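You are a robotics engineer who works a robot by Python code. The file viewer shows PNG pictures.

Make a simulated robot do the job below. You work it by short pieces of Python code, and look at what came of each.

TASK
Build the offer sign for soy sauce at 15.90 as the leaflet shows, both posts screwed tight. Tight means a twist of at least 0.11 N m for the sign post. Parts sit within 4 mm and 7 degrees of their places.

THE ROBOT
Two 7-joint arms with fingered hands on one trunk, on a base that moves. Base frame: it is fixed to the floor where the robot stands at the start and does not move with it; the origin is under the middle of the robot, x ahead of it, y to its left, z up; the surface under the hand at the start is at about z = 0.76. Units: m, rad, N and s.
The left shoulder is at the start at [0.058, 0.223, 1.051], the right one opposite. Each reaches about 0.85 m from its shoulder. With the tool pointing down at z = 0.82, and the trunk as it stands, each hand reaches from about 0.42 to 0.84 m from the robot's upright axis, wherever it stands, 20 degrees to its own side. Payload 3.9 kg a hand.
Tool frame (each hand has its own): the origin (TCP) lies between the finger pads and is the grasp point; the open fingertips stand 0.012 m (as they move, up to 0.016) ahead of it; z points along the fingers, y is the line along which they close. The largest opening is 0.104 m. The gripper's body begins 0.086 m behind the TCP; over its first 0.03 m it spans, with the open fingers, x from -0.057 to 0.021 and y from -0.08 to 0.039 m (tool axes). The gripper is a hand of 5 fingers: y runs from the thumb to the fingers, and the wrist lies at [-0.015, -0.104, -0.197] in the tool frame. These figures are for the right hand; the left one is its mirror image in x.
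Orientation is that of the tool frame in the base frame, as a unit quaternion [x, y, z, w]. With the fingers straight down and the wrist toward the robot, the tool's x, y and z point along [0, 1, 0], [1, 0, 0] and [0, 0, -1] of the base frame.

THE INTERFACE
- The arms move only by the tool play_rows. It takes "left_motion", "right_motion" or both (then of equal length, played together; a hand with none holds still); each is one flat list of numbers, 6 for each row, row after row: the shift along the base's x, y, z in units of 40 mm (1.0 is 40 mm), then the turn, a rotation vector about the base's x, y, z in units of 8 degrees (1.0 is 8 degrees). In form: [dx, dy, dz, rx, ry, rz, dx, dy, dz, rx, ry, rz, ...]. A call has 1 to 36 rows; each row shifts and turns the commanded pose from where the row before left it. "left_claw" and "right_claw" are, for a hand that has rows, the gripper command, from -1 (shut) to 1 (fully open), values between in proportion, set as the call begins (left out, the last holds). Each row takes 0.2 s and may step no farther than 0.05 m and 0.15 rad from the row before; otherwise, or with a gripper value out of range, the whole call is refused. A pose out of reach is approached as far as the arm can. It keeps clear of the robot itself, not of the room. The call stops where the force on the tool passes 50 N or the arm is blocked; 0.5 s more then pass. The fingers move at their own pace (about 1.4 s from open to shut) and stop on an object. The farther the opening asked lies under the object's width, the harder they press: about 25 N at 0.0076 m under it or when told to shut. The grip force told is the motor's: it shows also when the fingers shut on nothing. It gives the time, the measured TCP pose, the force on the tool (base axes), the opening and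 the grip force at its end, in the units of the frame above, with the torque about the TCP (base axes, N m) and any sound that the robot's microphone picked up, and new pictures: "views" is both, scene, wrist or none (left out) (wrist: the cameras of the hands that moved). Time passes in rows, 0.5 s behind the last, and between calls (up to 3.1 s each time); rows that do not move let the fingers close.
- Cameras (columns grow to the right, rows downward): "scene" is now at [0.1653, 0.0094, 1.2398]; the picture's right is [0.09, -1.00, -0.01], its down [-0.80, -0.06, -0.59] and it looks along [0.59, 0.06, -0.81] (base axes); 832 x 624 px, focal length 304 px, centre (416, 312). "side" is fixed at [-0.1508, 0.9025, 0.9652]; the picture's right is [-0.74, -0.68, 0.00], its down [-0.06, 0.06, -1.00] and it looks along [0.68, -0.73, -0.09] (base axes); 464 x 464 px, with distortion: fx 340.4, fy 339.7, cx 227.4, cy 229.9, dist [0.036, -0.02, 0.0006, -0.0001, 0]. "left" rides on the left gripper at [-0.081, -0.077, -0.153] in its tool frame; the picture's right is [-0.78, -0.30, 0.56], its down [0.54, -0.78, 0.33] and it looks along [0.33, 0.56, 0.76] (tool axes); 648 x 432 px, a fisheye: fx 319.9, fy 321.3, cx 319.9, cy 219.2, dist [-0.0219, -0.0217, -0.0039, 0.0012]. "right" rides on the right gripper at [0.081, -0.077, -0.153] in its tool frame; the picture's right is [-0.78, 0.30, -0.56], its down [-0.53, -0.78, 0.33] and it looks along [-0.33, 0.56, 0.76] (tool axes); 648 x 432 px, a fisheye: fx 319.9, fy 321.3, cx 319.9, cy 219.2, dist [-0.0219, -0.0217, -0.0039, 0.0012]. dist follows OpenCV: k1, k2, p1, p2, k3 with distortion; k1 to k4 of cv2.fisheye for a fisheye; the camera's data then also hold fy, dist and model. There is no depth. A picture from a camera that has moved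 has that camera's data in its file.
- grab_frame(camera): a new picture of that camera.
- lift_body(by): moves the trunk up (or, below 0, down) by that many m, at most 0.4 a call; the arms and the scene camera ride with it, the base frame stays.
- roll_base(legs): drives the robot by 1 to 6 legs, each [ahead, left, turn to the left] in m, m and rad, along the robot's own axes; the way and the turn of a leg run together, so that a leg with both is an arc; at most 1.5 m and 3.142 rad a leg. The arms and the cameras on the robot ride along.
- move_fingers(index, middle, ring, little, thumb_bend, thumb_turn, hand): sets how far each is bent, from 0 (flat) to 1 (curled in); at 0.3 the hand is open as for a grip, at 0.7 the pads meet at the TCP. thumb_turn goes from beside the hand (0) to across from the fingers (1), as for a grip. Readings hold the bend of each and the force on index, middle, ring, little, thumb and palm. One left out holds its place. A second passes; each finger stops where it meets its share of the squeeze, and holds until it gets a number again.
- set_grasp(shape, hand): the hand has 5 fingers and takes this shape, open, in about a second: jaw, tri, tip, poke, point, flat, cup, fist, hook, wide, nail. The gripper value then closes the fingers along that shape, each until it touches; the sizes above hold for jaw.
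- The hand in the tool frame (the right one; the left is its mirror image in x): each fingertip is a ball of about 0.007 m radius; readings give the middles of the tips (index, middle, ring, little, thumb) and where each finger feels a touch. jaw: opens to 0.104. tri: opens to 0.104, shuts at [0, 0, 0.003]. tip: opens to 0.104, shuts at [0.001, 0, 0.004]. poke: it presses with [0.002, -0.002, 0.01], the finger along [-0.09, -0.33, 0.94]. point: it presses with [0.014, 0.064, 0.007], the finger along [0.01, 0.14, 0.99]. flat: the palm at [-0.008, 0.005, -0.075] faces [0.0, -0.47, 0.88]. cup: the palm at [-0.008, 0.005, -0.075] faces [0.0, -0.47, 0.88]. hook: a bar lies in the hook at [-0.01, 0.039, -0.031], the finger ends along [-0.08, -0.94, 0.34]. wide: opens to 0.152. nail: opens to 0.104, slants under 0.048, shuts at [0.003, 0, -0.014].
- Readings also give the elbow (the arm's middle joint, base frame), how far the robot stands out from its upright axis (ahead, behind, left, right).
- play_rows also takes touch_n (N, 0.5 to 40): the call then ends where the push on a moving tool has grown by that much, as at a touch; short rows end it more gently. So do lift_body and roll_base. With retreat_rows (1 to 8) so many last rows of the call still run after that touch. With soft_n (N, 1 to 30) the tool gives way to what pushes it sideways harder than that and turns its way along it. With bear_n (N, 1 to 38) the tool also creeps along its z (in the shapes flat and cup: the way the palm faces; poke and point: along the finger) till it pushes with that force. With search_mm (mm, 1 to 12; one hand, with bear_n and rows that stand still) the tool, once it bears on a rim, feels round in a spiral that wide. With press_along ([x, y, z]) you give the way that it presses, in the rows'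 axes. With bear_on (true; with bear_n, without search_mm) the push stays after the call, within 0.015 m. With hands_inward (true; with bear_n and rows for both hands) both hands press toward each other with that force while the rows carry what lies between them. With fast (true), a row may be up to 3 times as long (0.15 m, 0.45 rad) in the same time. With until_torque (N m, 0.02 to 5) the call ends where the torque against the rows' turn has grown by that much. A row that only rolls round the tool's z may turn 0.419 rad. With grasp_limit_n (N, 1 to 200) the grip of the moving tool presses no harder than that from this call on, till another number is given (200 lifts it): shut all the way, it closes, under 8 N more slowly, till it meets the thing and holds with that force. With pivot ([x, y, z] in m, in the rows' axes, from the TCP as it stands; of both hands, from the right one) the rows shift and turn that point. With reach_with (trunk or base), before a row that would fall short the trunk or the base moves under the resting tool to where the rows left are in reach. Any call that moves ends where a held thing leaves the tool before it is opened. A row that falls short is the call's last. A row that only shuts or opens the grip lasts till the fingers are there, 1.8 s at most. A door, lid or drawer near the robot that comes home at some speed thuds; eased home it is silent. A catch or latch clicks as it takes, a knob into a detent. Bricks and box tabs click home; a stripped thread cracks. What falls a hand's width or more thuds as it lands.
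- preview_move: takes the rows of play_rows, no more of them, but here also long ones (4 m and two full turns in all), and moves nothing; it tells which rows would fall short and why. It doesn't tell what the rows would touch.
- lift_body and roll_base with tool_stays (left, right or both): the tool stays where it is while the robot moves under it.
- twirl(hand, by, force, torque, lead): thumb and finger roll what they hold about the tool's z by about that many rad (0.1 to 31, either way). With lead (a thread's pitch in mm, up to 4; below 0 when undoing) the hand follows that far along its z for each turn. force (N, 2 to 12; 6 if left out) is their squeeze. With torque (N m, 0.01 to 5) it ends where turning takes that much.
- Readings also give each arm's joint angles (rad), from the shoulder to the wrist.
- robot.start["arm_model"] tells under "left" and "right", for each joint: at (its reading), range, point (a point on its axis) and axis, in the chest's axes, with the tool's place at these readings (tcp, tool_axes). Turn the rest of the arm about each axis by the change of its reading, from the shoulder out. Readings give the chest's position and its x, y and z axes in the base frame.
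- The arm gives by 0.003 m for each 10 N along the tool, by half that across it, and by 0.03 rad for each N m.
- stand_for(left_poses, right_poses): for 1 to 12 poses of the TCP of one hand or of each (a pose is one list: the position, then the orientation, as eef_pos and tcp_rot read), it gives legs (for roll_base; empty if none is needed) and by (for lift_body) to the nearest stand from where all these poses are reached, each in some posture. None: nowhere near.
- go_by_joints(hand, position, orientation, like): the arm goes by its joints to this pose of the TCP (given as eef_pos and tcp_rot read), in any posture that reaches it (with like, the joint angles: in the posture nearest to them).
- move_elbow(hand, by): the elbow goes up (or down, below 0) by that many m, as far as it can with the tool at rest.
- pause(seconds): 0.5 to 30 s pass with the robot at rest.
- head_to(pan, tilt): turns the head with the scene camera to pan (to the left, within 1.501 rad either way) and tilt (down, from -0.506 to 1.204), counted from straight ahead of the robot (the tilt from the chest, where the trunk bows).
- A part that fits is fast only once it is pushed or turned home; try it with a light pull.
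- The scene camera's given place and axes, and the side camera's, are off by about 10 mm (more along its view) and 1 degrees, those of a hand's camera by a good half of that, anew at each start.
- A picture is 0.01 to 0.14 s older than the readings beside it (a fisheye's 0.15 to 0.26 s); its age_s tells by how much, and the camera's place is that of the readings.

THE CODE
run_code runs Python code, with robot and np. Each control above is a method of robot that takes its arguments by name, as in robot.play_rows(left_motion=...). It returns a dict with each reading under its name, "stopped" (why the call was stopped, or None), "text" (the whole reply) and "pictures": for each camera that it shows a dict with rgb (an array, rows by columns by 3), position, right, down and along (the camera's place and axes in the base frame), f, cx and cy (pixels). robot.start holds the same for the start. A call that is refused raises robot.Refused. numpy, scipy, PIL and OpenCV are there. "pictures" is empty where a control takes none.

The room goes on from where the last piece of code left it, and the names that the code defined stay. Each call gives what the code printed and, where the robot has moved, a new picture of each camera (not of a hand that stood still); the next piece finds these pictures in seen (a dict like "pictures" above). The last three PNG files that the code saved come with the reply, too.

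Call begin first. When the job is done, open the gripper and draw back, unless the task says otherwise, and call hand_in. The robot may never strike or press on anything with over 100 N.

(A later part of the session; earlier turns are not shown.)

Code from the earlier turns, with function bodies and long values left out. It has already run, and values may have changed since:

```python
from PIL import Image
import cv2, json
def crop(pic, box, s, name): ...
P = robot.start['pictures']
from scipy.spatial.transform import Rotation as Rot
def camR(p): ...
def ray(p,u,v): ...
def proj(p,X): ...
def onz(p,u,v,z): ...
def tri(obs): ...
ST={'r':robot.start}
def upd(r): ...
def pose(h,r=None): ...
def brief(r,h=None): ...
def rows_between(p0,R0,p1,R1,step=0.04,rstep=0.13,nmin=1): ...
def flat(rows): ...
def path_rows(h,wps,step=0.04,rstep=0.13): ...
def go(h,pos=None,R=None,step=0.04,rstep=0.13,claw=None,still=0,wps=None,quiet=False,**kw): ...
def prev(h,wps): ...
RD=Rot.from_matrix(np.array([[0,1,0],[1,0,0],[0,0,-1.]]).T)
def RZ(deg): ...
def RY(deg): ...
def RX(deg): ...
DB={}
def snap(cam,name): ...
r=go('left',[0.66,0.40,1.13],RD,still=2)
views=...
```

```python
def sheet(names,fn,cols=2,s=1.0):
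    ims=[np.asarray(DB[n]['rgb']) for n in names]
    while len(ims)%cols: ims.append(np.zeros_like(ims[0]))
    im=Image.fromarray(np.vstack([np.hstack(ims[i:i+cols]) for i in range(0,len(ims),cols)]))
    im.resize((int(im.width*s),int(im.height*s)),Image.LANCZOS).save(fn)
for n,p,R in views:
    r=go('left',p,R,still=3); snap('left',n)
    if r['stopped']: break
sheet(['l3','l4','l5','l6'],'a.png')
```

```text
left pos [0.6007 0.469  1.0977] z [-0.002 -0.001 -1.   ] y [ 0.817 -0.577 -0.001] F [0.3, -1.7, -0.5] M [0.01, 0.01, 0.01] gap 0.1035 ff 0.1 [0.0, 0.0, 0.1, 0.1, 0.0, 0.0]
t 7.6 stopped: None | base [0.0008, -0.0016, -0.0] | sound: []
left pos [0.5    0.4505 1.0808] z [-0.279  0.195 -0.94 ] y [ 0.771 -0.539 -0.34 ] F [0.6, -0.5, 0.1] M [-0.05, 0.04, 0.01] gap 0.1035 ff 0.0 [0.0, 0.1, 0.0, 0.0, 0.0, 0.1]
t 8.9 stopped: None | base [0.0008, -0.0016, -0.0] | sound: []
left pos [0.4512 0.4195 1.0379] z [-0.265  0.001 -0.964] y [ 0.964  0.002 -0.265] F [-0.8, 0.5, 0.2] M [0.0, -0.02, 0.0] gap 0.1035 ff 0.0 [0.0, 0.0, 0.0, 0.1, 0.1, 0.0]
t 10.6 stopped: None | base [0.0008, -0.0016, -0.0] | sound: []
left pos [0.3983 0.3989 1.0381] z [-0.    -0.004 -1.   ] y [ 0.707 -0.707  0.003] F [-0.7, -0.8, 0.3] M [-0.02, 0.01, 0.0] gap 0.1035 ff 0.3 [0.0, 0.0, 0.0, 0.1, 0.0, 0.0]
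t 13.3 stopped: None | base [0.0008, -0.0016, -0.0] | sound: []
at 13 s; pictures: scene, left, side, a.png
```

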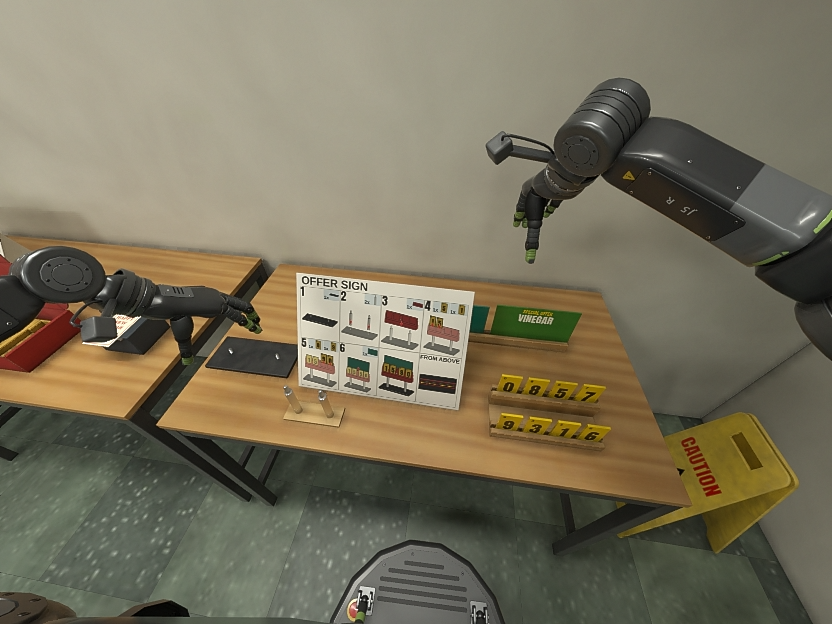

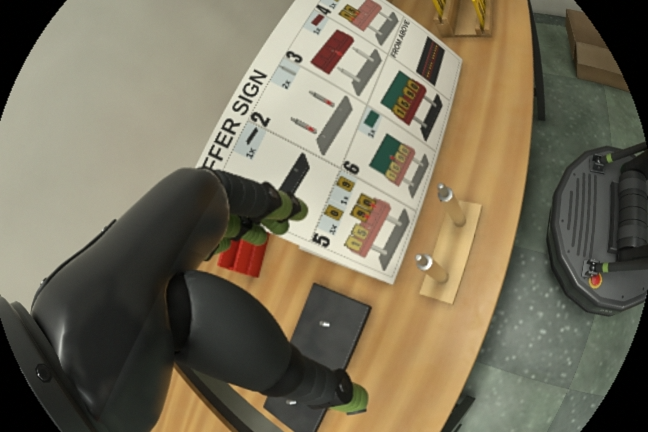

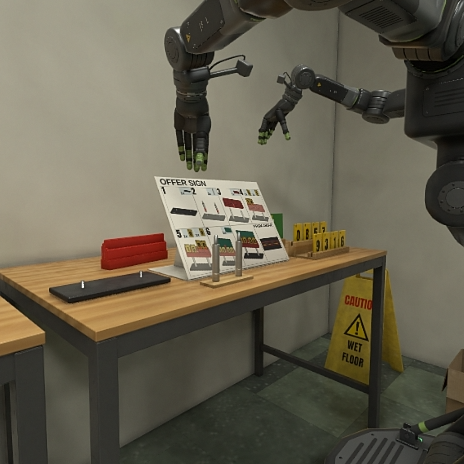

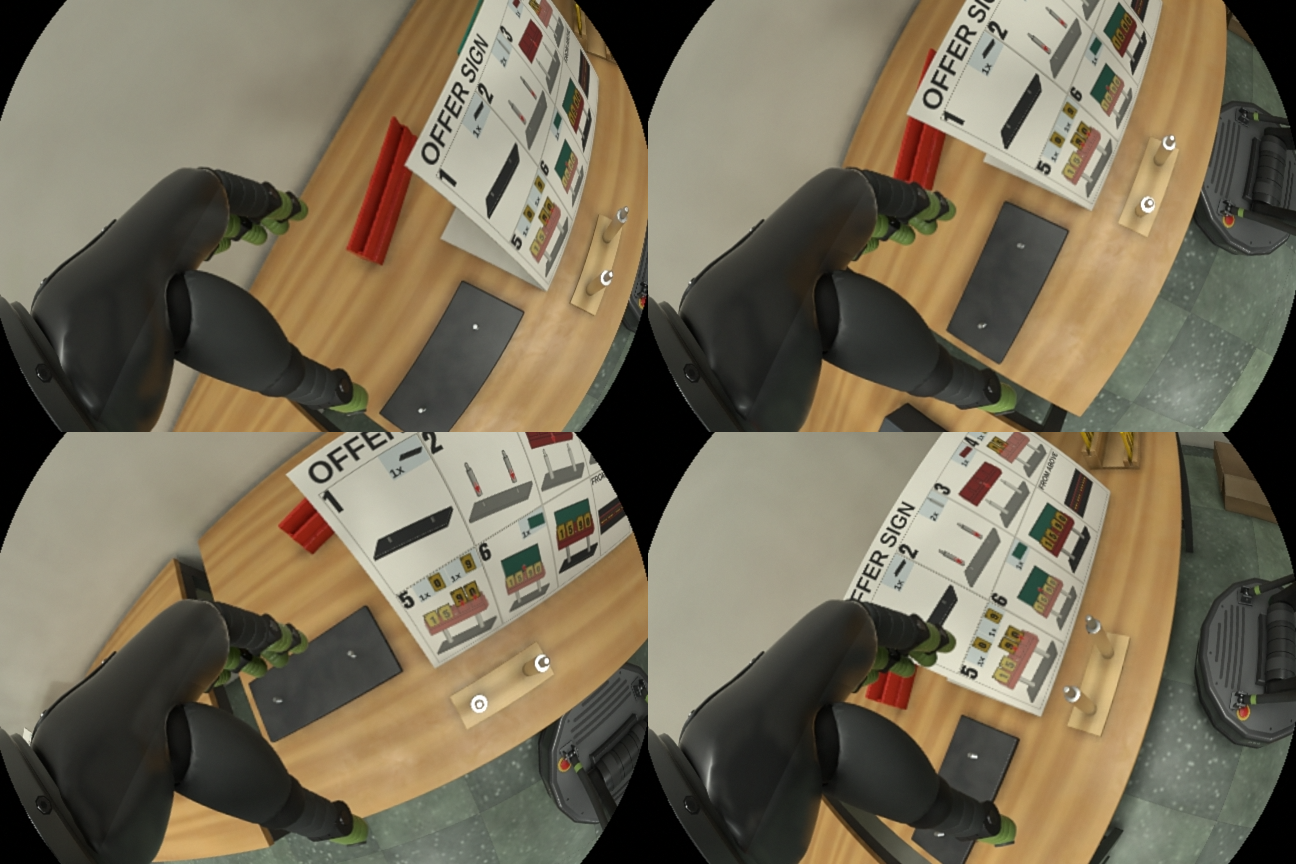

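```python
views=[('r2',[0.55,-0.20,1.10],RZ(30)*RD),('r3',[0.46,-0.22,1.05],RZ(35)*RY(20)*RD),('r4',[0.42,-0.20,1.02],RY(15)*RD),('r5',[0.40,-0.14,1.04],RZ(50)*RD),('r6',[0.42,-0.30,1.0],RZ(15)*RD)]
r=prev('right',[(v[1],v[2]) for v in views])
if r['text'].startswith('every'):
    for n,p,R in views:
        r=go('right',p,R,still=3); snap('right',n)
        if r['stopped']: break
    sheet(['r2','r3','r4','r5','r6','r1'],'a.png')
snap('scene','s2'); 
```

```text
every row is in reach
right fingertips at the last pose, as now bent (base frame): [[0.472, -0.28, 0.998], [0.477, -0.296, 0.997], [0.482, -0.313, 1.001], [0.484, -0.328, 1.02], [0.361, -0.316, 0.998]]
right pos [ 0.5486 -0.201   1.1024] z [-0.     0.007 -1.   ] y [0.866 0.5   0.003] F [-0.6, -1.1, -1.3] M [-0.03, -0.02, 0.0] gap 0.1035 ff 0.1 [0.0, 0.1, 0.0, 0.1, 0.1, 0.0]
t 15.6 stopped: None | base [0.0008, -0.0016, -0.0] | sound: []
right pos [ 0.4572 -0.2202  1.0504] z [-0.275 -0.196 -0.941] y [ 0.771  0.539 -0.338] F [0.5, 1.1, 0.7] M [0.02, 0.03, 0.01] gap 0.1036 ff 0.0 [0.0, 0.0, 0.1, 0.1, 0.0, 0.0]
t 17.0 stopped: None | base [0.0008, -0.0016, -0.0] | sound: []
right pos [ 0.4213 -0.1993  1.0186] z [-0.261  0.006 -0.965] y [ 0.965 -0.002 -0.261] F [0.1, 0.3, -0.1] M [0.04, 0.02, -0.01] gap 0.1036 ff 0.0 [0.1, 0.0, 0.1, 0.1, 0.0, 0.0]
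t 18.7 stopped: None | base [0.0008, -0.0016, -0.0] | sound: []
right pos [ 0.3987 -0.1399  1.0417] z [ 0.004 -0.006 -1.   ] y [ 0.643  0.766 -0.002] F [-0.3, -1.0, -0.4] M [-0.02, 0.0, 0.0] gap 0.1036 ff 0.1 [0.0, 0.0, 0.0, 0.1, 0.1, 0.1]
t 21.0 stopped: None | base [0.0008, -0.0016, -0.0] | sound: []
right pos [ 0.4234 -0.3002  0.9964] z [ 0.001  0.002 -1.   ] y [0.965 0.261 0.002] F [0.3, -0.3, -0.3] M [-0.02, 0.01, -0.03] gap 0.1036 ff 0.0 [0.0, 0.0, 0.0, 0.0, 0.0, 0.1]
t 23.3 stopped: None | base [0.0008, -0.0016, -0.0] | sound: []
at 23 s; pictures: scene, right, side, a.png
```

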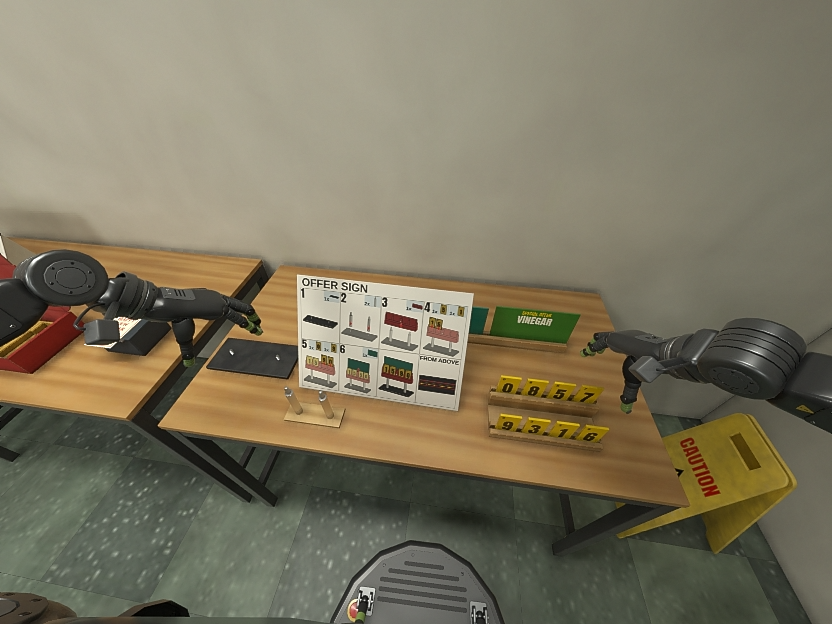

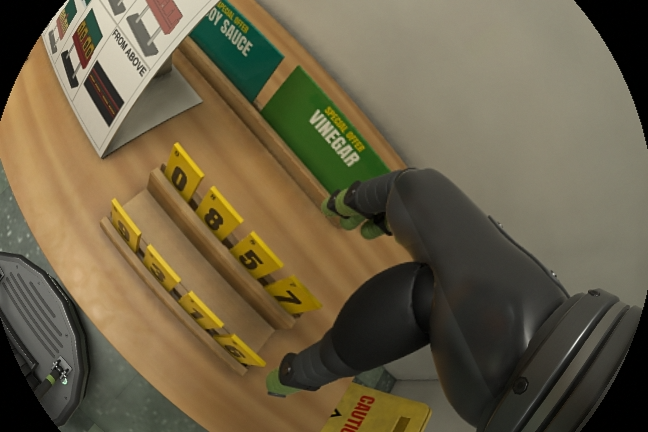

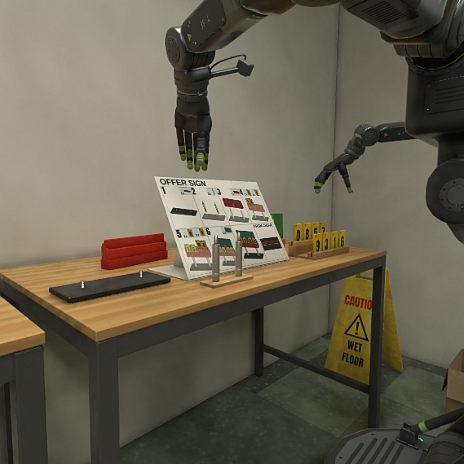

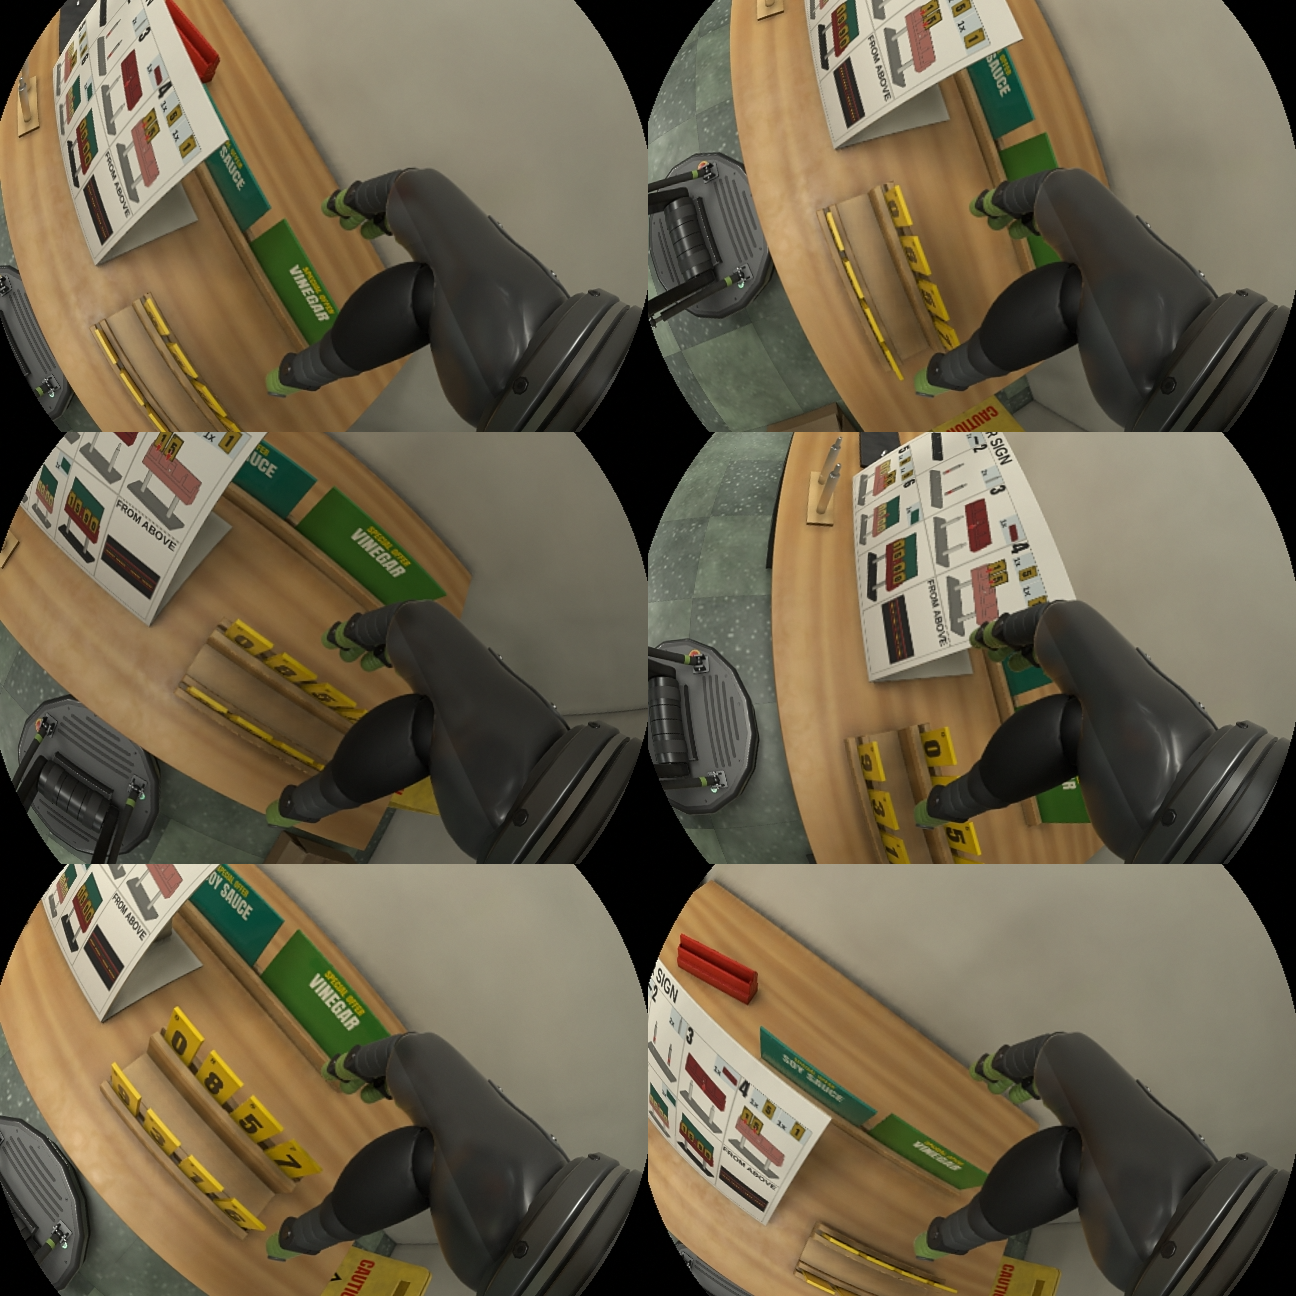

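```python
from scipy.optimize import least_squares
from scipy.sparse import lil_matrix
def rect(p,O,U,V,w,h,res,interp=cv2.INTER_CUBIC):
    gx,gy=np.meshgrid(np.arange(w),np.arange(h))
    X=np.array(O)+gx.reshape(-1,1)*res*np.array(U)+gy.reshape(-1,1)*res*np.array(V)
    uv=proj(p,X).reshape(h,w,2).astype(np.float32)
    im=cv2.remap(np.asarray(p['rgb']),uv[...,0],uv[...,1],interp)
    return im,uv
def validmask(p):
    H,W=p['rgb'].shape[:2]; m=np.zeros((H,W),np.uint8); m[4:-4,4:-4]=255
    if p['cam'] in('left','right'):
        yy,xx=np.mgrid[:H,:W]; m[np.hypot(xx-p['cx'],yy-p['cy'])>318]=0
        poly=np.array([(0,280),(30,275),(100,215),(180,160),(225,162),(315,190),(312,228),(270,255),(215,275),(300,335),(375,380),(372,420),(290,432),(0,432)])
        if p['cam']=='right': poly=np.array([(640-x if x>0 else 648,y) for x,y in poly]); poly[:,0]-=3*(poly[:,0]<640)
        cv2.fillPoly(m,[poly.astype(np.int32)],0)
    return m
BL=np.array([0.4785,0.3606,0.7685]);BR=np.array([0.4531,-0.0603,0.7683]);TL=np.array([0.6296,0.3508,1.0287])
U=(BR-BL)/np.linalg.norm(BR-BL); V=BL-TL; V-=U*(V@U); V/=np.linalg.norm(V)
O=TL-0.02*U-0.02*V
def leaf_rect(p):
    im,uv=rect(p,O,U,V,460,340,0.001)
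    m=cv2.remap(validmask(p),uv[...,0],uv[...,1],cv2.INTER_NEAREST)
    return cv2.cvtColor(im,cv2.COLOR_RGB2GRAY),uv,m
ref,refuv,_=leaf_rect(DB['s0'])
sift=cv2.SIFT_create(contrastThreshold=0.02)
k0,d0=sift.detectAndCompute(ref,None)
mm=np.zeros_like(ref); mm[25:315,25:435]=255
corners=cv2.goodFeaturesToTrack(cv2.GaussianBlur(ref,(0,0),1.5),70,0.03,18,mask=mm,blockSize=9)[:,0]
def leaf_obs(n,pp=None):
    p=pp or DB[n]
    g,uv,m=leaf_rect(p)
    k,d=sift.detectAndCompute(g,m)
    if d is None or len(k)<8: return {}
    ms=[a for a,b in cv2.BFMatcher().knnMatch(d0,d,k=2) if a.distance<0.8*b.distance and np.hypot(*(np.array(k0[a.queryIdx].pt)-k[a.trainIdx].pt))<45]
    if len(ms)<8: return {}
    Hm,inl=cv2.findHomography(np.float32([k0[a.queryIdx].pt for a in ms]),np.float32([k[a.trainIdx].pt for a in ms]),cv2.RANSAC,2.5)
    if Hm is None or inl.sum()<8: return {}
    gw=cv2.warpPerspective(g,Hm,(460,340),flags=cv2.INTER_CUBIC|cv2.WARP_INVERSE_MAP)
    mw=cv2.warpPerspective(m,Hm,(460,340),flags=cv2.INTER_NEAREST|cv2.WARP_INVERSE_MAP)
    a=cv2.GaussianBlur(ref.astype(np.float32),(0,0),1.2); b=cv2.GaussianBlur(gw.astype(np.float32),(0,0),1.0)
    out={}
    for i,(x,y) in enumerate(corners.astype(int)):
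        r_=13;s_=5
        if x-r_-s_<0 or y-r_-s_<0 or x+r_+s_+1>460 or y+r_+s_+1>340: continue
        if mw[y-r_-2:y+r_+3,x-r_-2:x+r_+3].min()==0: continue
        c=cv2.matchTemplate(b[y-r_-s_:y+r_+s_+1,x-r_-s_:x+r_+s_+1],a[y-r_:y+r_+1,x-r_:x+r_+1],cv2.TM_CCOEFF_NORMED)
        j,k_=np.unravel_index(c.argmax(),c.shape)
        if c.max()<0.85 or j in(0,2*s_) or k_ in(0,2*s_): continue
        dx=k_-s_+0.5*(c[j,k_-1]-c[j,k_+1])/(c[j,k_-1]-2*c[j,k_]+c[j,k_+1]); dy=j-s_+0.5*(c[j-1,k_]-c[j+1,k_])/(c[j-1,k_]-2*c[j,k_]+c[j+1,k_])
        q=Hm@np.array([x+dx,y+dy,1]); q=q[:2]/q[2]
        out[i]=proj(p,O+U*q[0]*0.001+V*q[1]*0.001)
    return out
OBS={}
for n in DB:
    OBS[n]=leaf_obs(n); print(n,len(OBS[n]),end='; ')
```

```text
l0 45; r0 25; s0 70; side0 44; l1 69; r1 42; s1 69; l2 27; l3 55; l4 39; l5 37; l6 53; r2 57; r3 18; r4 20; r5 57; r6 15; s2 69;
at 23 s; pictures: none, as the robot has not moved
```

```python
CAMS=['left','right','scene','side']
CAL={c:np.zeros(6) for c in CAMS}
def corr(p,x=None,e=None):
    x=CAL[p['cam']] if x is None else x
    R=camR(p); u,_,vt=np.linalg.svd(R); R=u@vt
    pos=np.array(p['position'])+R@x[:3]; R2=R@Rot.from_rotvec(x[3:]).as_matrix()
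    if e is not None:
        pos=pos+e[:3]; R2=Rot.from_rotvec(e[3:]).as_matrix()@R2
    q=dict(p); q['position']=pos; q['right'],q['down'],q['along']=R2.T
    return q
def BA(names,OBS,verbose=True):
    ids=sorted({i for n in names for i in OBS[n] if sum(i in OBS[m] for m in names)>=3},key=str)
    idx={i:k for k,i in enumerate(ids)}
    X0=np.array([tri([(DB[n],*OBS[n][i]) for n in names if i in OBS[n]])[0] for i in ids])
    data=[(n,np.array([idx[i] for i in OBS[n] if i in idx]),np.array([OBS[n][i] for i in OBS[n] if i in idx])) for n in names]
    data=[d for d in data if len(d[1])>1]
    nv=len(data)
    def un(x): return x[:24].reshape(4,6),x[24:24+6*nv].reshape(nv,6),x[24+6*nv:].reshape(-1,3)
    def f(x):
        c,e,X=un(x); out=[]
        for k,(n,ii,uv) in enumerate(data):
            q=corr(DB[n],c[CAMS.index(DB[n]['cam'])],e[k])
            out.append(((proj(q,X[ii])-uv)/0.3).ravel())
        out.append((e/np.array([0.0004]*3+[0.0012]*3)).ravel())
        out.append((c/np.array([0.01]*3+[0.02]*3)).ravel())
        return np.concatenate(out)
    x0=np.concatenate([np.zeros(24+6*nv),X0.ravel()])
    m=len(f(x0)); Sp=lil_matrix((m,len(x0)),dtype=int); r0=0
    for k,(n,ii,uv) in enumerate(data):
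        ci=CAMS.index(DB[n]['cam'])
        for j in ii:
            Sp[r0:r0+2,6*ci:6*ci+6]=1; Sp[r0:r0+2,24+6*k:30+6*k]=1; Sp[r0:r0+2,24+6*nv+3*j:27+6*nv+3*j]=1; r0+=2
    for j in range(6*nv): Sp[r0+j,24+j]=1
    r0+=6*nv
    for j in range(24): Sp[r0+j,j]=1
    from scipy.optimize._numdiff import approx_derivative, group_columns
    grp=group_columns(Sp); x=x0.copy()
    for it in range(12):
        res=f(x); J=approx_derivative(f,x,method='2-point',abs_step=1e-7,sparsity=(Sp,grp)).toarray()
        w=np.ones(m); nobs=m-6*nv-24
        if it>2: w[:nobs]=1/np.sqrt(1+(res[:nobs]/2)**2)
        A=(J*w[:,None]); Hh=A.T@A; x-=np.linalg.solve(Hh,A.T@(res*w))
    c,e,X=un(x); sd=np.sqrt(np.diag(np.linalg.inv(Hh)))
    res=f(x); r0=0
    if verbose:
        for k,(n,ii,uv) in enumerate(data):
            print(n,len(ii),'rms px',np.sqrt(np.mean((res[r0:r0+2*len(ii)]*0.3)**2)).round(2),'e mm/mrad',(e[k]*1000).round(1)); r0+=2*len(ii)
    for k,cn in enumerate(CAMS): print(cn,(c[k]*1000).round(1),'sd',(sd[6*k:6*k+6]*1000).round(1))
    return c,{d[0]:e[k] for k,d in enumerate(data)},{i:X[idx[i]] for i in ids}
c,E,XP=BA(list(DB),OBS)
for k,cn in enumerate(CAMS): CAL[cn]=c[k]
```

```text
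l0 45 rms px 0.05 e mm/mrad [-0.9  0.2  0.4 -1.   1.2  0.1]
r0 25 rms px 0.05 e mm/mrad [-0.9  0.1 -0.4 -0.2  1.1  0.6]
s0 69 rms px 0.06 e mm/mrad [ 0.2  0.1 -0.2 -0.3 -0.  -0.1]
side0 43 rms px 0.11 e mm/mrad [-0.  0. -0.  0.  0. -0.]
l1 69 rms px 0.07 e mm/mrad [ 0.4 -0.7 -0.7 -0.9  0.5  0.4]
r1 42 rms px 0.06 e mm/mrad [ 0.3  0.1  0.4 -0.4 -0.3 -0.2]
s1 69 rms px 0.05 e mm/mrad [-0.1 -0.   0.1  0.1 -0.   0.1]
l2 27 rms px 0.06 e mm/mrad [ 0.1  0.1 -0.3  0.5 -0.2  0.3]
l3 55 rms px 0.06 e mm/mrad [ 0.4  0.1 -0.2 -0.9 -1.   0.1]
l4 39 rms px 0.07 e mm/mrad [-0.6  0.2  0.4  0.8  1.9 -0.2]
l5 37 rms px 0.03 e mm/mrad [ 0.4  0.2  0.4  0.2 -1.1 -0.3]
l6 53 rms px 0.04 e mm/mrad [ 0.4 -0.4  0.1  0.4 -2.1 -0.4]
r2 57 rms px 0.05 e mm/mrad [-0.1 -0.4  0.5  1.   0.5 -0.2]
r3 18 rms px 0.06 e mm/mrad [ 0.   0.1 -0.3 -1.  -0.4  0.1]
r4 20 rms px 0.06 e mm/mrad [ 0.3  0.2  0.1  1.  -1.4 -1.1]
r5 57 rms px 0.07 e mm/mrad [ 0.1  0.6 -0.4 -0.3  0.1  1. ]
r6 15 rms px 0.13 e mm/mrad [ 0.1 -0.5  0.2 -0.6 -0.  -0.1]
s2 69 rms px 0.05 e mm/mrad [-0.1 -0.   0.1  0.2  0.1  0. ]
left [ 4.6 -2.8 14.3 14.1 -2.8  8.3] sd [0.8 0.6 1.  1.2 1.2 1. ]
right [ 2.9 -4.3  1.3 -1.8  5.5 -0.4] sd [0.8 0.6 1.  1.1 1.2 1. ]
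scene [ -6.9  -2.4  -8.9 -14.1  -5.9 -10.5] sd [1.1 1.1 1.  1.6 1.7 1.2]
side [ -5.8   3.2 -11.4  -5.9   5.   -5.8] sd [2.7 3.2 1.8 3.2 2.8 2.3]
at 23 s; pictures: none, as the robot has not moved
```

```python
from PIL import ImageDraw
def C(n): return corr(DB[n],None,E.get(n))
def localize(n,verbose=True):
    p=corr(DB[n]); ob=leaf_obs(n,p); ob={i:v for i,v in ob.items() if i in XP}; OBS[n]=ob
    if len(ob)<6:
        if verbose: print(n,'no leaflet fix',len(ob))
        return None
    X=np.array([XP[i] for i in ob]); uv=np.array(list(ob.values()))
    def f(e): return np.concatenate([((proj(corr(DB[n],None,e),X)-uv)/0.2).ravel(),e/np.array([0.001]*3+[0.002]*3)])
    s=least_squares(f,np.zeros(6),x_scale=0.001,loss='soft_l1'); E[n]=s.x
    if verbose: print(n,len(ob),'e',(s.x*1000).round(1),'rms',np.sqrt(np.mean((s.fun[:-6]*0.2)**2)).round(2))
    return s.x
def zoom(names,X,half,fn,size=400,cols=3,lines=(),pts=(),ticks=True):
    tiles=[]
    for n in names:
        p=C(n) if isinstance(n,str) else n
        c=proj(p,X); d=np.linalg.norm(np.array(X)-p['position']); hp=max(8,int(round(half/d*p['f'])))
        x0,y0=int(round(c[0]))-hp,int(round(c[1]))-hp; s=size/(2*hp)
        im=Image.fromarray(np.asarray(p['rgb'])).crop((x0,y0,x0+2*hp,y0+2*hp)).resize((size,size),Image.BICUBIC)
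        dr=ImageDraw.Draw(im)
        T=lambda uv:(np.atleast_2d(uv)-[x0,y0]+0.5)*s
        for ln in lines:
            ln=np.array(ln); dense=np.vstack([np.linspace(ln[i],ln[i+1],6) for i in range(len(ln)-1)])
            dr.line([tuple(q) for q in T(proj(p,dense))],fill=(0,255,255),width=1)
        for q in pts:
            a=T(proj(p,q))[0]; dr.ellipse([a[0]-2,a[1]-2,a[0]+2,a[1]+2],outline=(255,0,255))
        if ticks:
            st=5 if hp<25 else (10 if hp<60 else 20)
            for u in range((x0//st+1)*st,x0+2*hp,st):
                a=(u-x0+0.5)*s; dr.line([(a,0),(a,5)],fill=(255,255,0)); dr.text((a-8,5),str(u),fill=(255,255,0))
            for v in range((y0//st+1)*st,y0+2*hp,st):
                a=(v-y0+0.5)*s; dr.line([(0,a),(5,a)],fill=(255,255,0)); dr.text((6,a-5),str(v),fill=(255,255,0))
        dr.text((size-60,size-12),n if isinstance(n,str) else '',fill=(255,255,255))
        tiles.append(np.array(im))
    while len(tiles)%cols: tiles.append(np.zeros_like(tiles[0]))
    Image.fromarray(np.vstack([np.hstack(tiles[i:i+cols]) for i in range(0,len(tiles),cols)])).save(fn)
def T3(obs): 
    X,e=tri([(C(n),u,v) for n,u,v in obs]); print(X,'miss mm',(np.array(e)*1000).round(1)); return X
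def circ(c,r,n=24): 
    t=np.linspace(0,2*np.pi,n+1); return np.array(c)+r*np.stack([np.cos(t),np.sin(t),0*t],1)
p1=T3([('l5',478,271),('l4',500,204),('l6',420,258),('l3',609,275),('l1',443,313),('l0',397,293),('s0',226,307),('side0',216,236)])
p2=T3([('l5',545,231),('l4',522,139),('l6',441,188),('l3',625,211),('l1',492,286),('l0',473,246),('s0',276,312),('side0',239,232)])
sR=T3([('l5',351,222),('l4',371,245),('l6',323,323),('l3',475,326),('l1',369,277),('l2',445,399),('s0',228,272),('side0',141,271)])
sL=T3([('l5',275,267),('l4',332,326),('l3',421,410),('l1',312,307),('l2',367,425),('s0',166,267),('side0',82.7,281)])
print('plate corners')
cBR=T3([('l5',366,174),('l4',357,201),('l6',313,283),('l3',463,281),('l1',383,245),('l2',464,355)])
cFR=T3([('l5',402,238),('l4',420,230),('l6',371,306),('l3',523,312),('l1',404,290),('l2',486,413)])
cFL=T3([('l5',272,309),('l4',352,363),('l1',307,337)])
cBL=T3([('l4',299,330),('l3',379,413),('l1',294,295)])
zoom(['l0','l4','l5','l6','s0','side0'],p1-[0,0,0.03],0.06,'a.png',size=450,pts=[p1])
zoom(['l0','l3','l5','l6','s0','side0'],sR,0.025,'b.png',size=450,pts=[sR])
```

```text
[0.4088 0.3388 0.8729] miss mm [1.7 2.5 0.8 1.1 1.6 4.4 1.8 1.8]
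[0.4053 0.2595 0.8759] miss mm [1.3 2.4 1.7 2.1 2.5 1.6 2.2 3.4]
[0.5535 0.4515 0.7863] miss mm [1.4 1.  1.6 1.1 1.5 0.3 1.7 0.7]
[0.5596 0.5919 0.7857] miss mm [0.9 1.  0.7 0.3 1.1 1.5 0.9]
plate corners
[0.604  0.4012 0.7719] miss mm [0.8 0.7 1.  0.8 0.5 0.5]
[0.4993 0.405  0.7653] miss mm [0.4 0.2 1.5 1.3 3.4 1.1]
[0.5079 0.6357 0.776 ] miss mm [1.  1.8 2.7]
[0.6181 0.6422 0.7617] miss mm [0.9 0.8 0.4]
at 23 s; pictures: a.png, b.png
```

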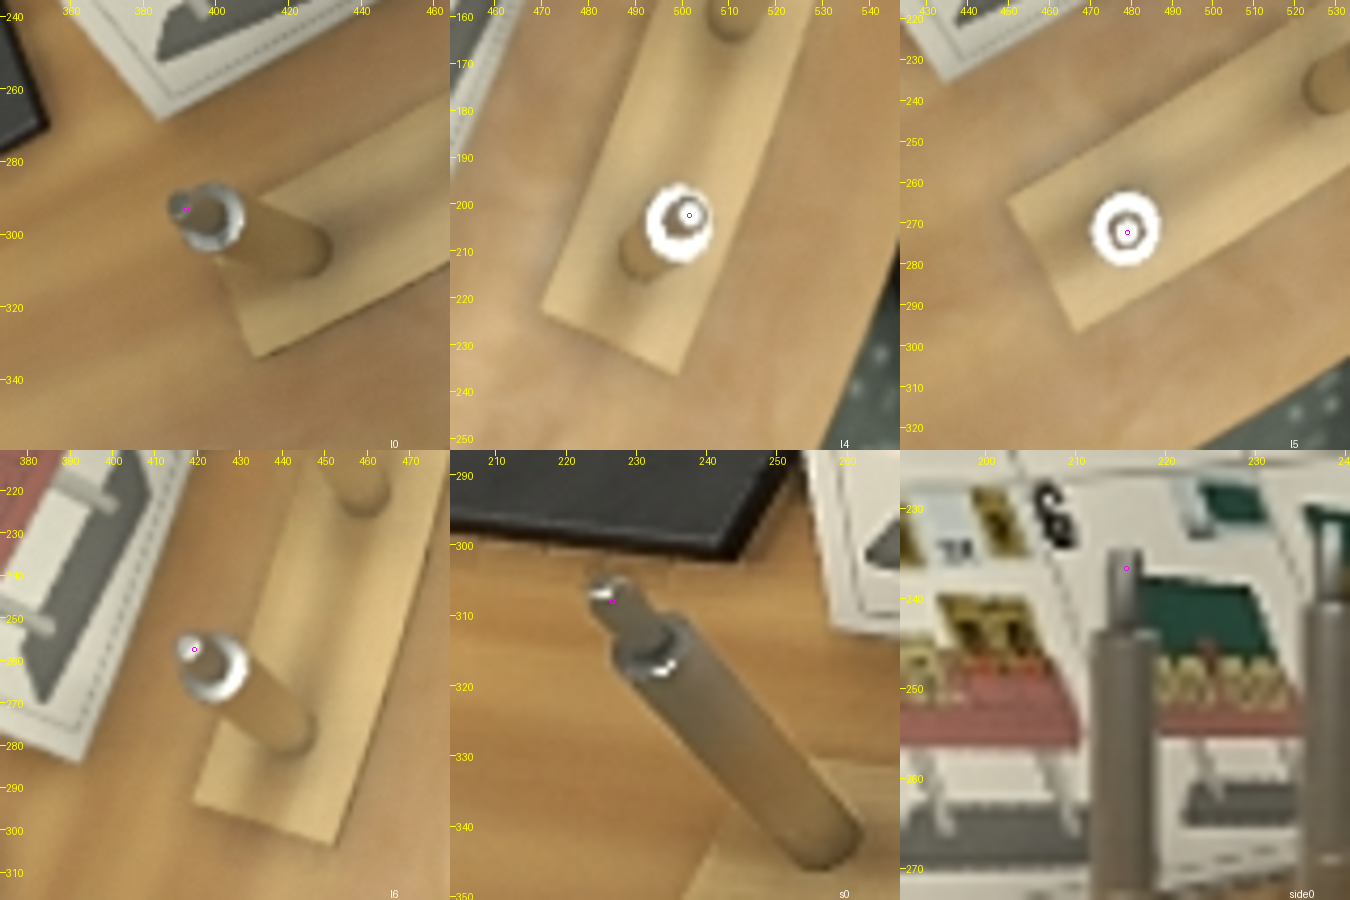

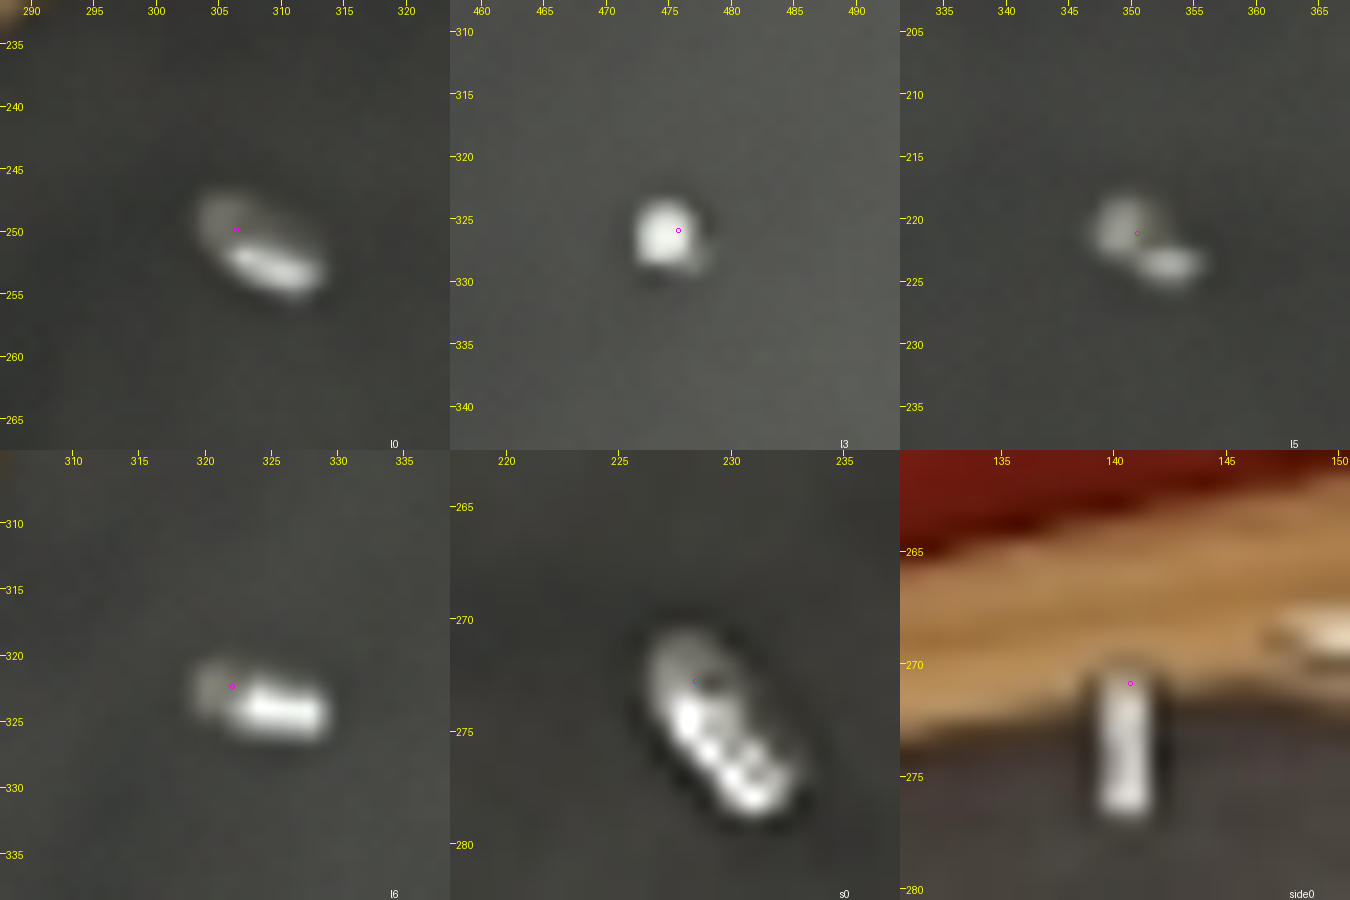

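```python
p1s=T3([('l0',399,295.2),('l4',499.5,204),('l5',478.7,271.2),('l6',423.7,261.5),('s0',231.7,314.3),('side0',215.5,243.7)])
p1t=T3([('l0',390.3,292.3),('l4',501.7,202.1),('l5',478.9,271.8),('l6',417.8,257),('s0',225.8,306.4),('side0',215.4,234.7)])
sR=T3([('l0',305.4,248.8),('l3',474.6,326.2),('l5',349.4,220.4),('l6',320.8,322.5),('s0',228,272),('side0',140.5,270.3)])
def postlines(x,y,z0,zs,zt): return [circ([x,y,z0],0.008),circ([x,y,zs],0.008),circ([x,y,zt],0.004)]
zoom(['l0','l4','l5','l6','s0','side0'],p2-[0,0,0.04],0.075,'a.png',size=450,lines=postlines(p2[0],p2[1],0.766,p1s[2],p1t[2])+postlines(p1s[0],p1s[1],0.766,p1s[2],p1t[2]))
zoom(['l1','l3','l4','l5','s0','side0'],sL,0.025,'b.png',size=450,pts=[sL])
ims=[rect(C(n),[0.66,0.68,0.771],[0,-1,0],[-1,0,0],640,400,0.0005)[0] for n in ['l3','l4','l5','s0']]
Image.fromarray(np.vstack([np.hstack(ims[:2]),np.hstack(ims[2:])])).save('c.png')
```

```text
[0.4091 0.3389 0.8561] miss mm [0.5 0.2 0.3 0.2 0.7 0.2]
[0.4093 0.3388 0.877 ] miss mm [0.3 0.1 0.2 0.5 0.6 0.8]
[0.5547 0.452  0.7877] miss mm [0.5 0.4 0.2 0.2 0.3 0.5]
at 23 s; pictures: a.png, b.png, c.png
```

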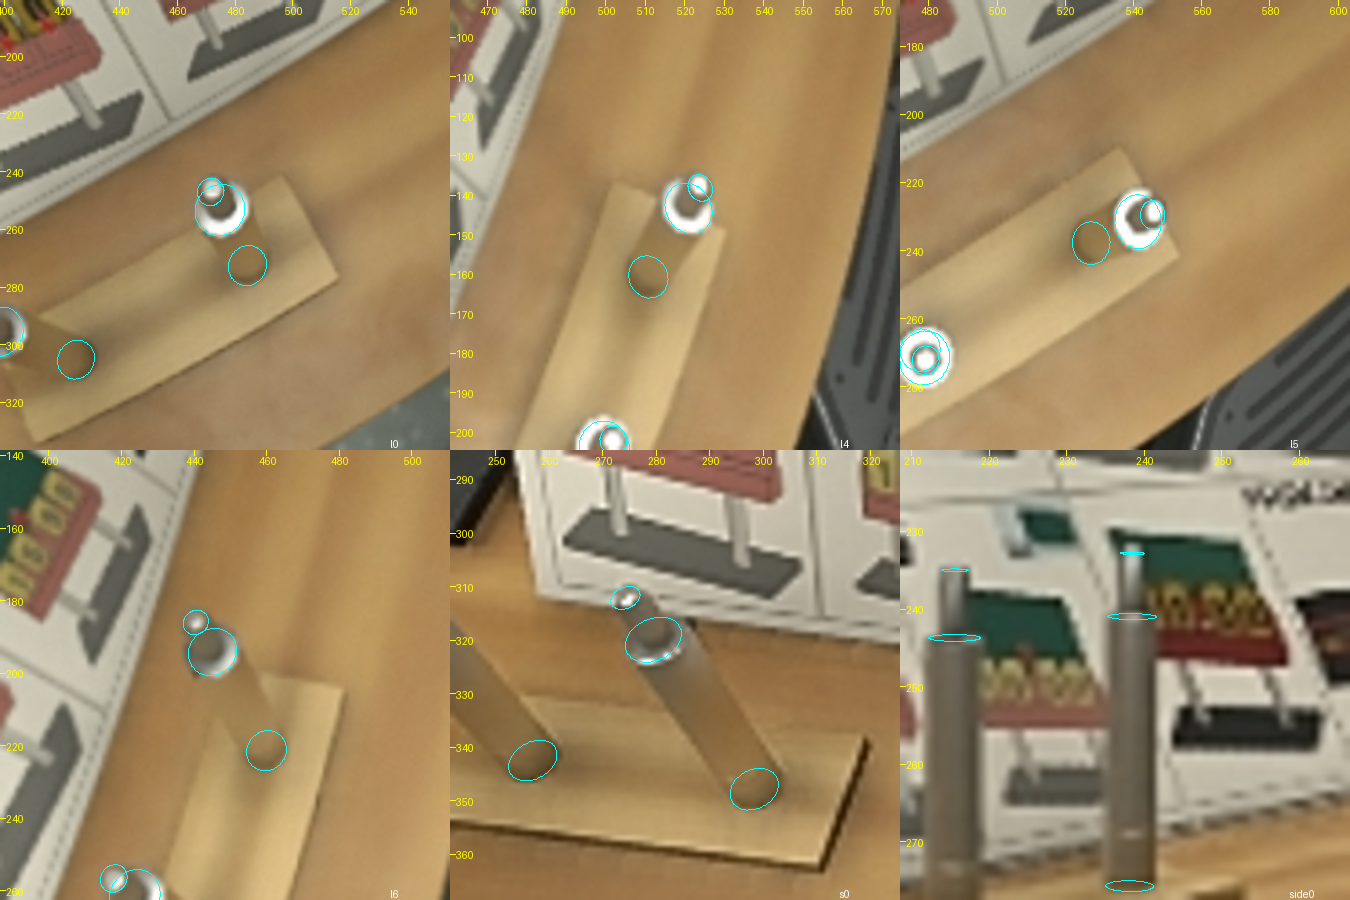

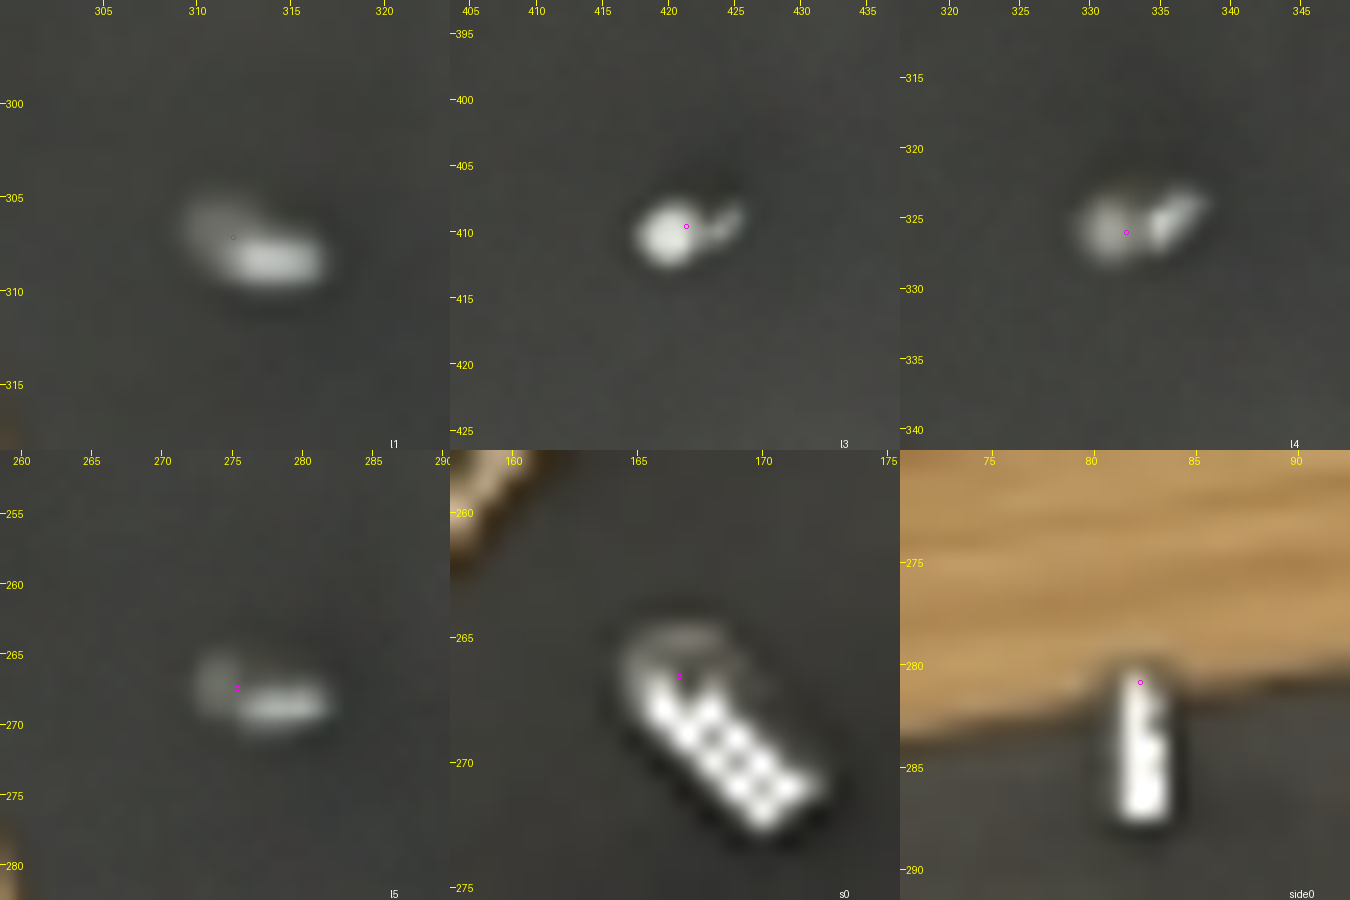

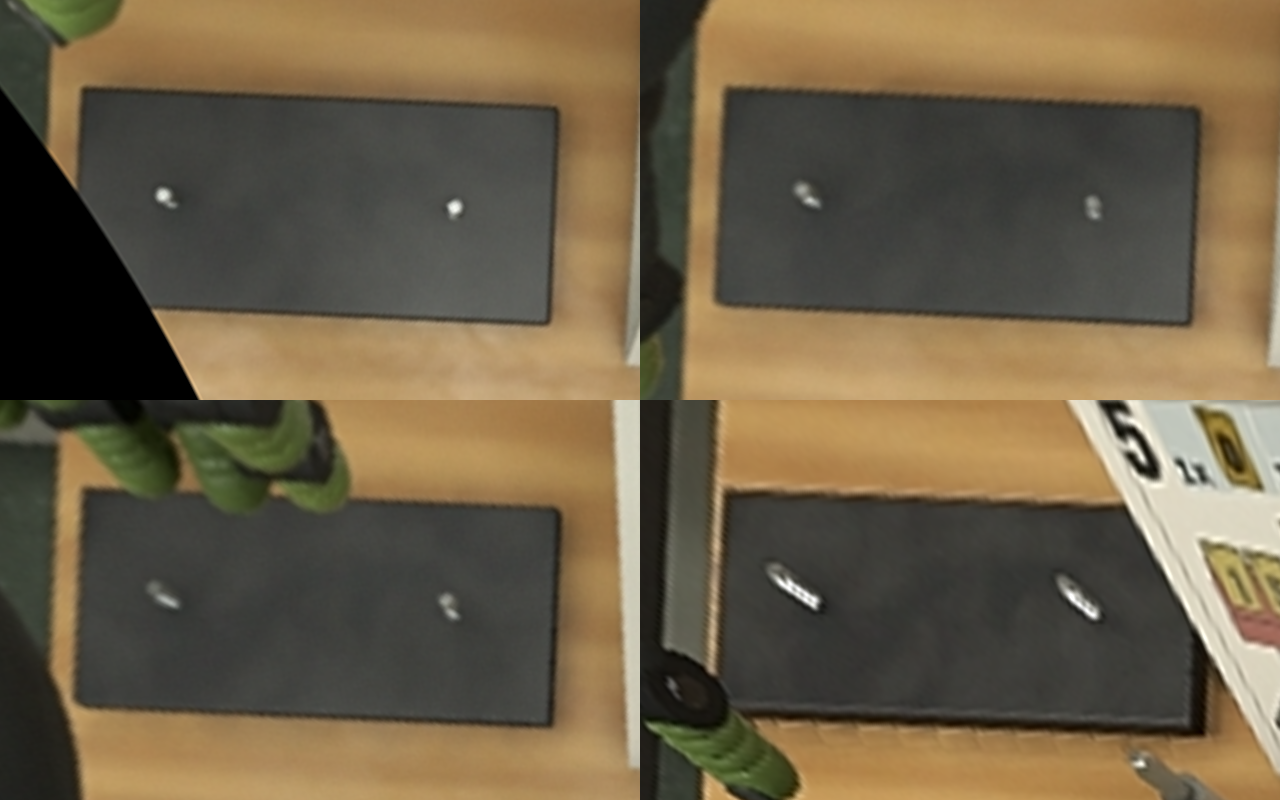

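```python
sL=T3([('l1',310.9,306.4),('l3',420.1,410.2),('l4',331.2,325.9),('l5',274,267),('s0',166.4,266),('side0',82.2,280.2)])
print(np.linalg.norm(sL-sR), np.degrees(np.arctan2(sL[0]-sR[0],sL[1]-sR[1])))
print('base front',end=' '); T3([('s0',414,489),('s1',414,541),('l6',549,226),('r5',757-648,735-432)])
print('table corner',end=' '); T3([('s0',70,363),('s1',158,425),('l4',432,416),('side0',96,332)])
print('leg foot',onz(C('s1'),272,505,0),onz(C('s1'),248,500,0),onz(C('s1'),553,555,0))
r=upd(robot.head_to(pan=1.3,tilt=1.0))
Image.fromarray(r['pictures']['scene']['rgb']).save('a.png')
r=upd(robot.head_to(pan=0.3,tilt=0.9))
q=list(RD.as_quat())
print(robot.stand_for(left_poses=[[0.409,0.339,0.845]+q,[0.405,0.259,0.845]+q,[0.555,0.452,0.85]+q,[0.56,0.592,0.85]+q,[0.56,0.592,0.92]+q,[0.409,0.339,0.92]+q])['text'])
```

```text
[0.5608 0.5925 0.7872] miss mm [0.8 0.7 0.6 0.4 0.8 1. ]
0.14063544277573958 2.5091653840168817
base front [0.2616 0.0123 0.0984] miss mm [34.8 26.8  8.2 56.1]
table corner [0.3435 0.6703 0.7543] miss mm [1.1 1.6 1.9 0.7]
leg foot [0.3471 0.6418 0.    ] [0.3545 0.7503 0.    ] [ 0.296  -0.4929  0.    ]
legs: [[0.075, 0.15, 0.0]]
by: 0.0
at 27 s; pictures: scene, side, a.png
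```

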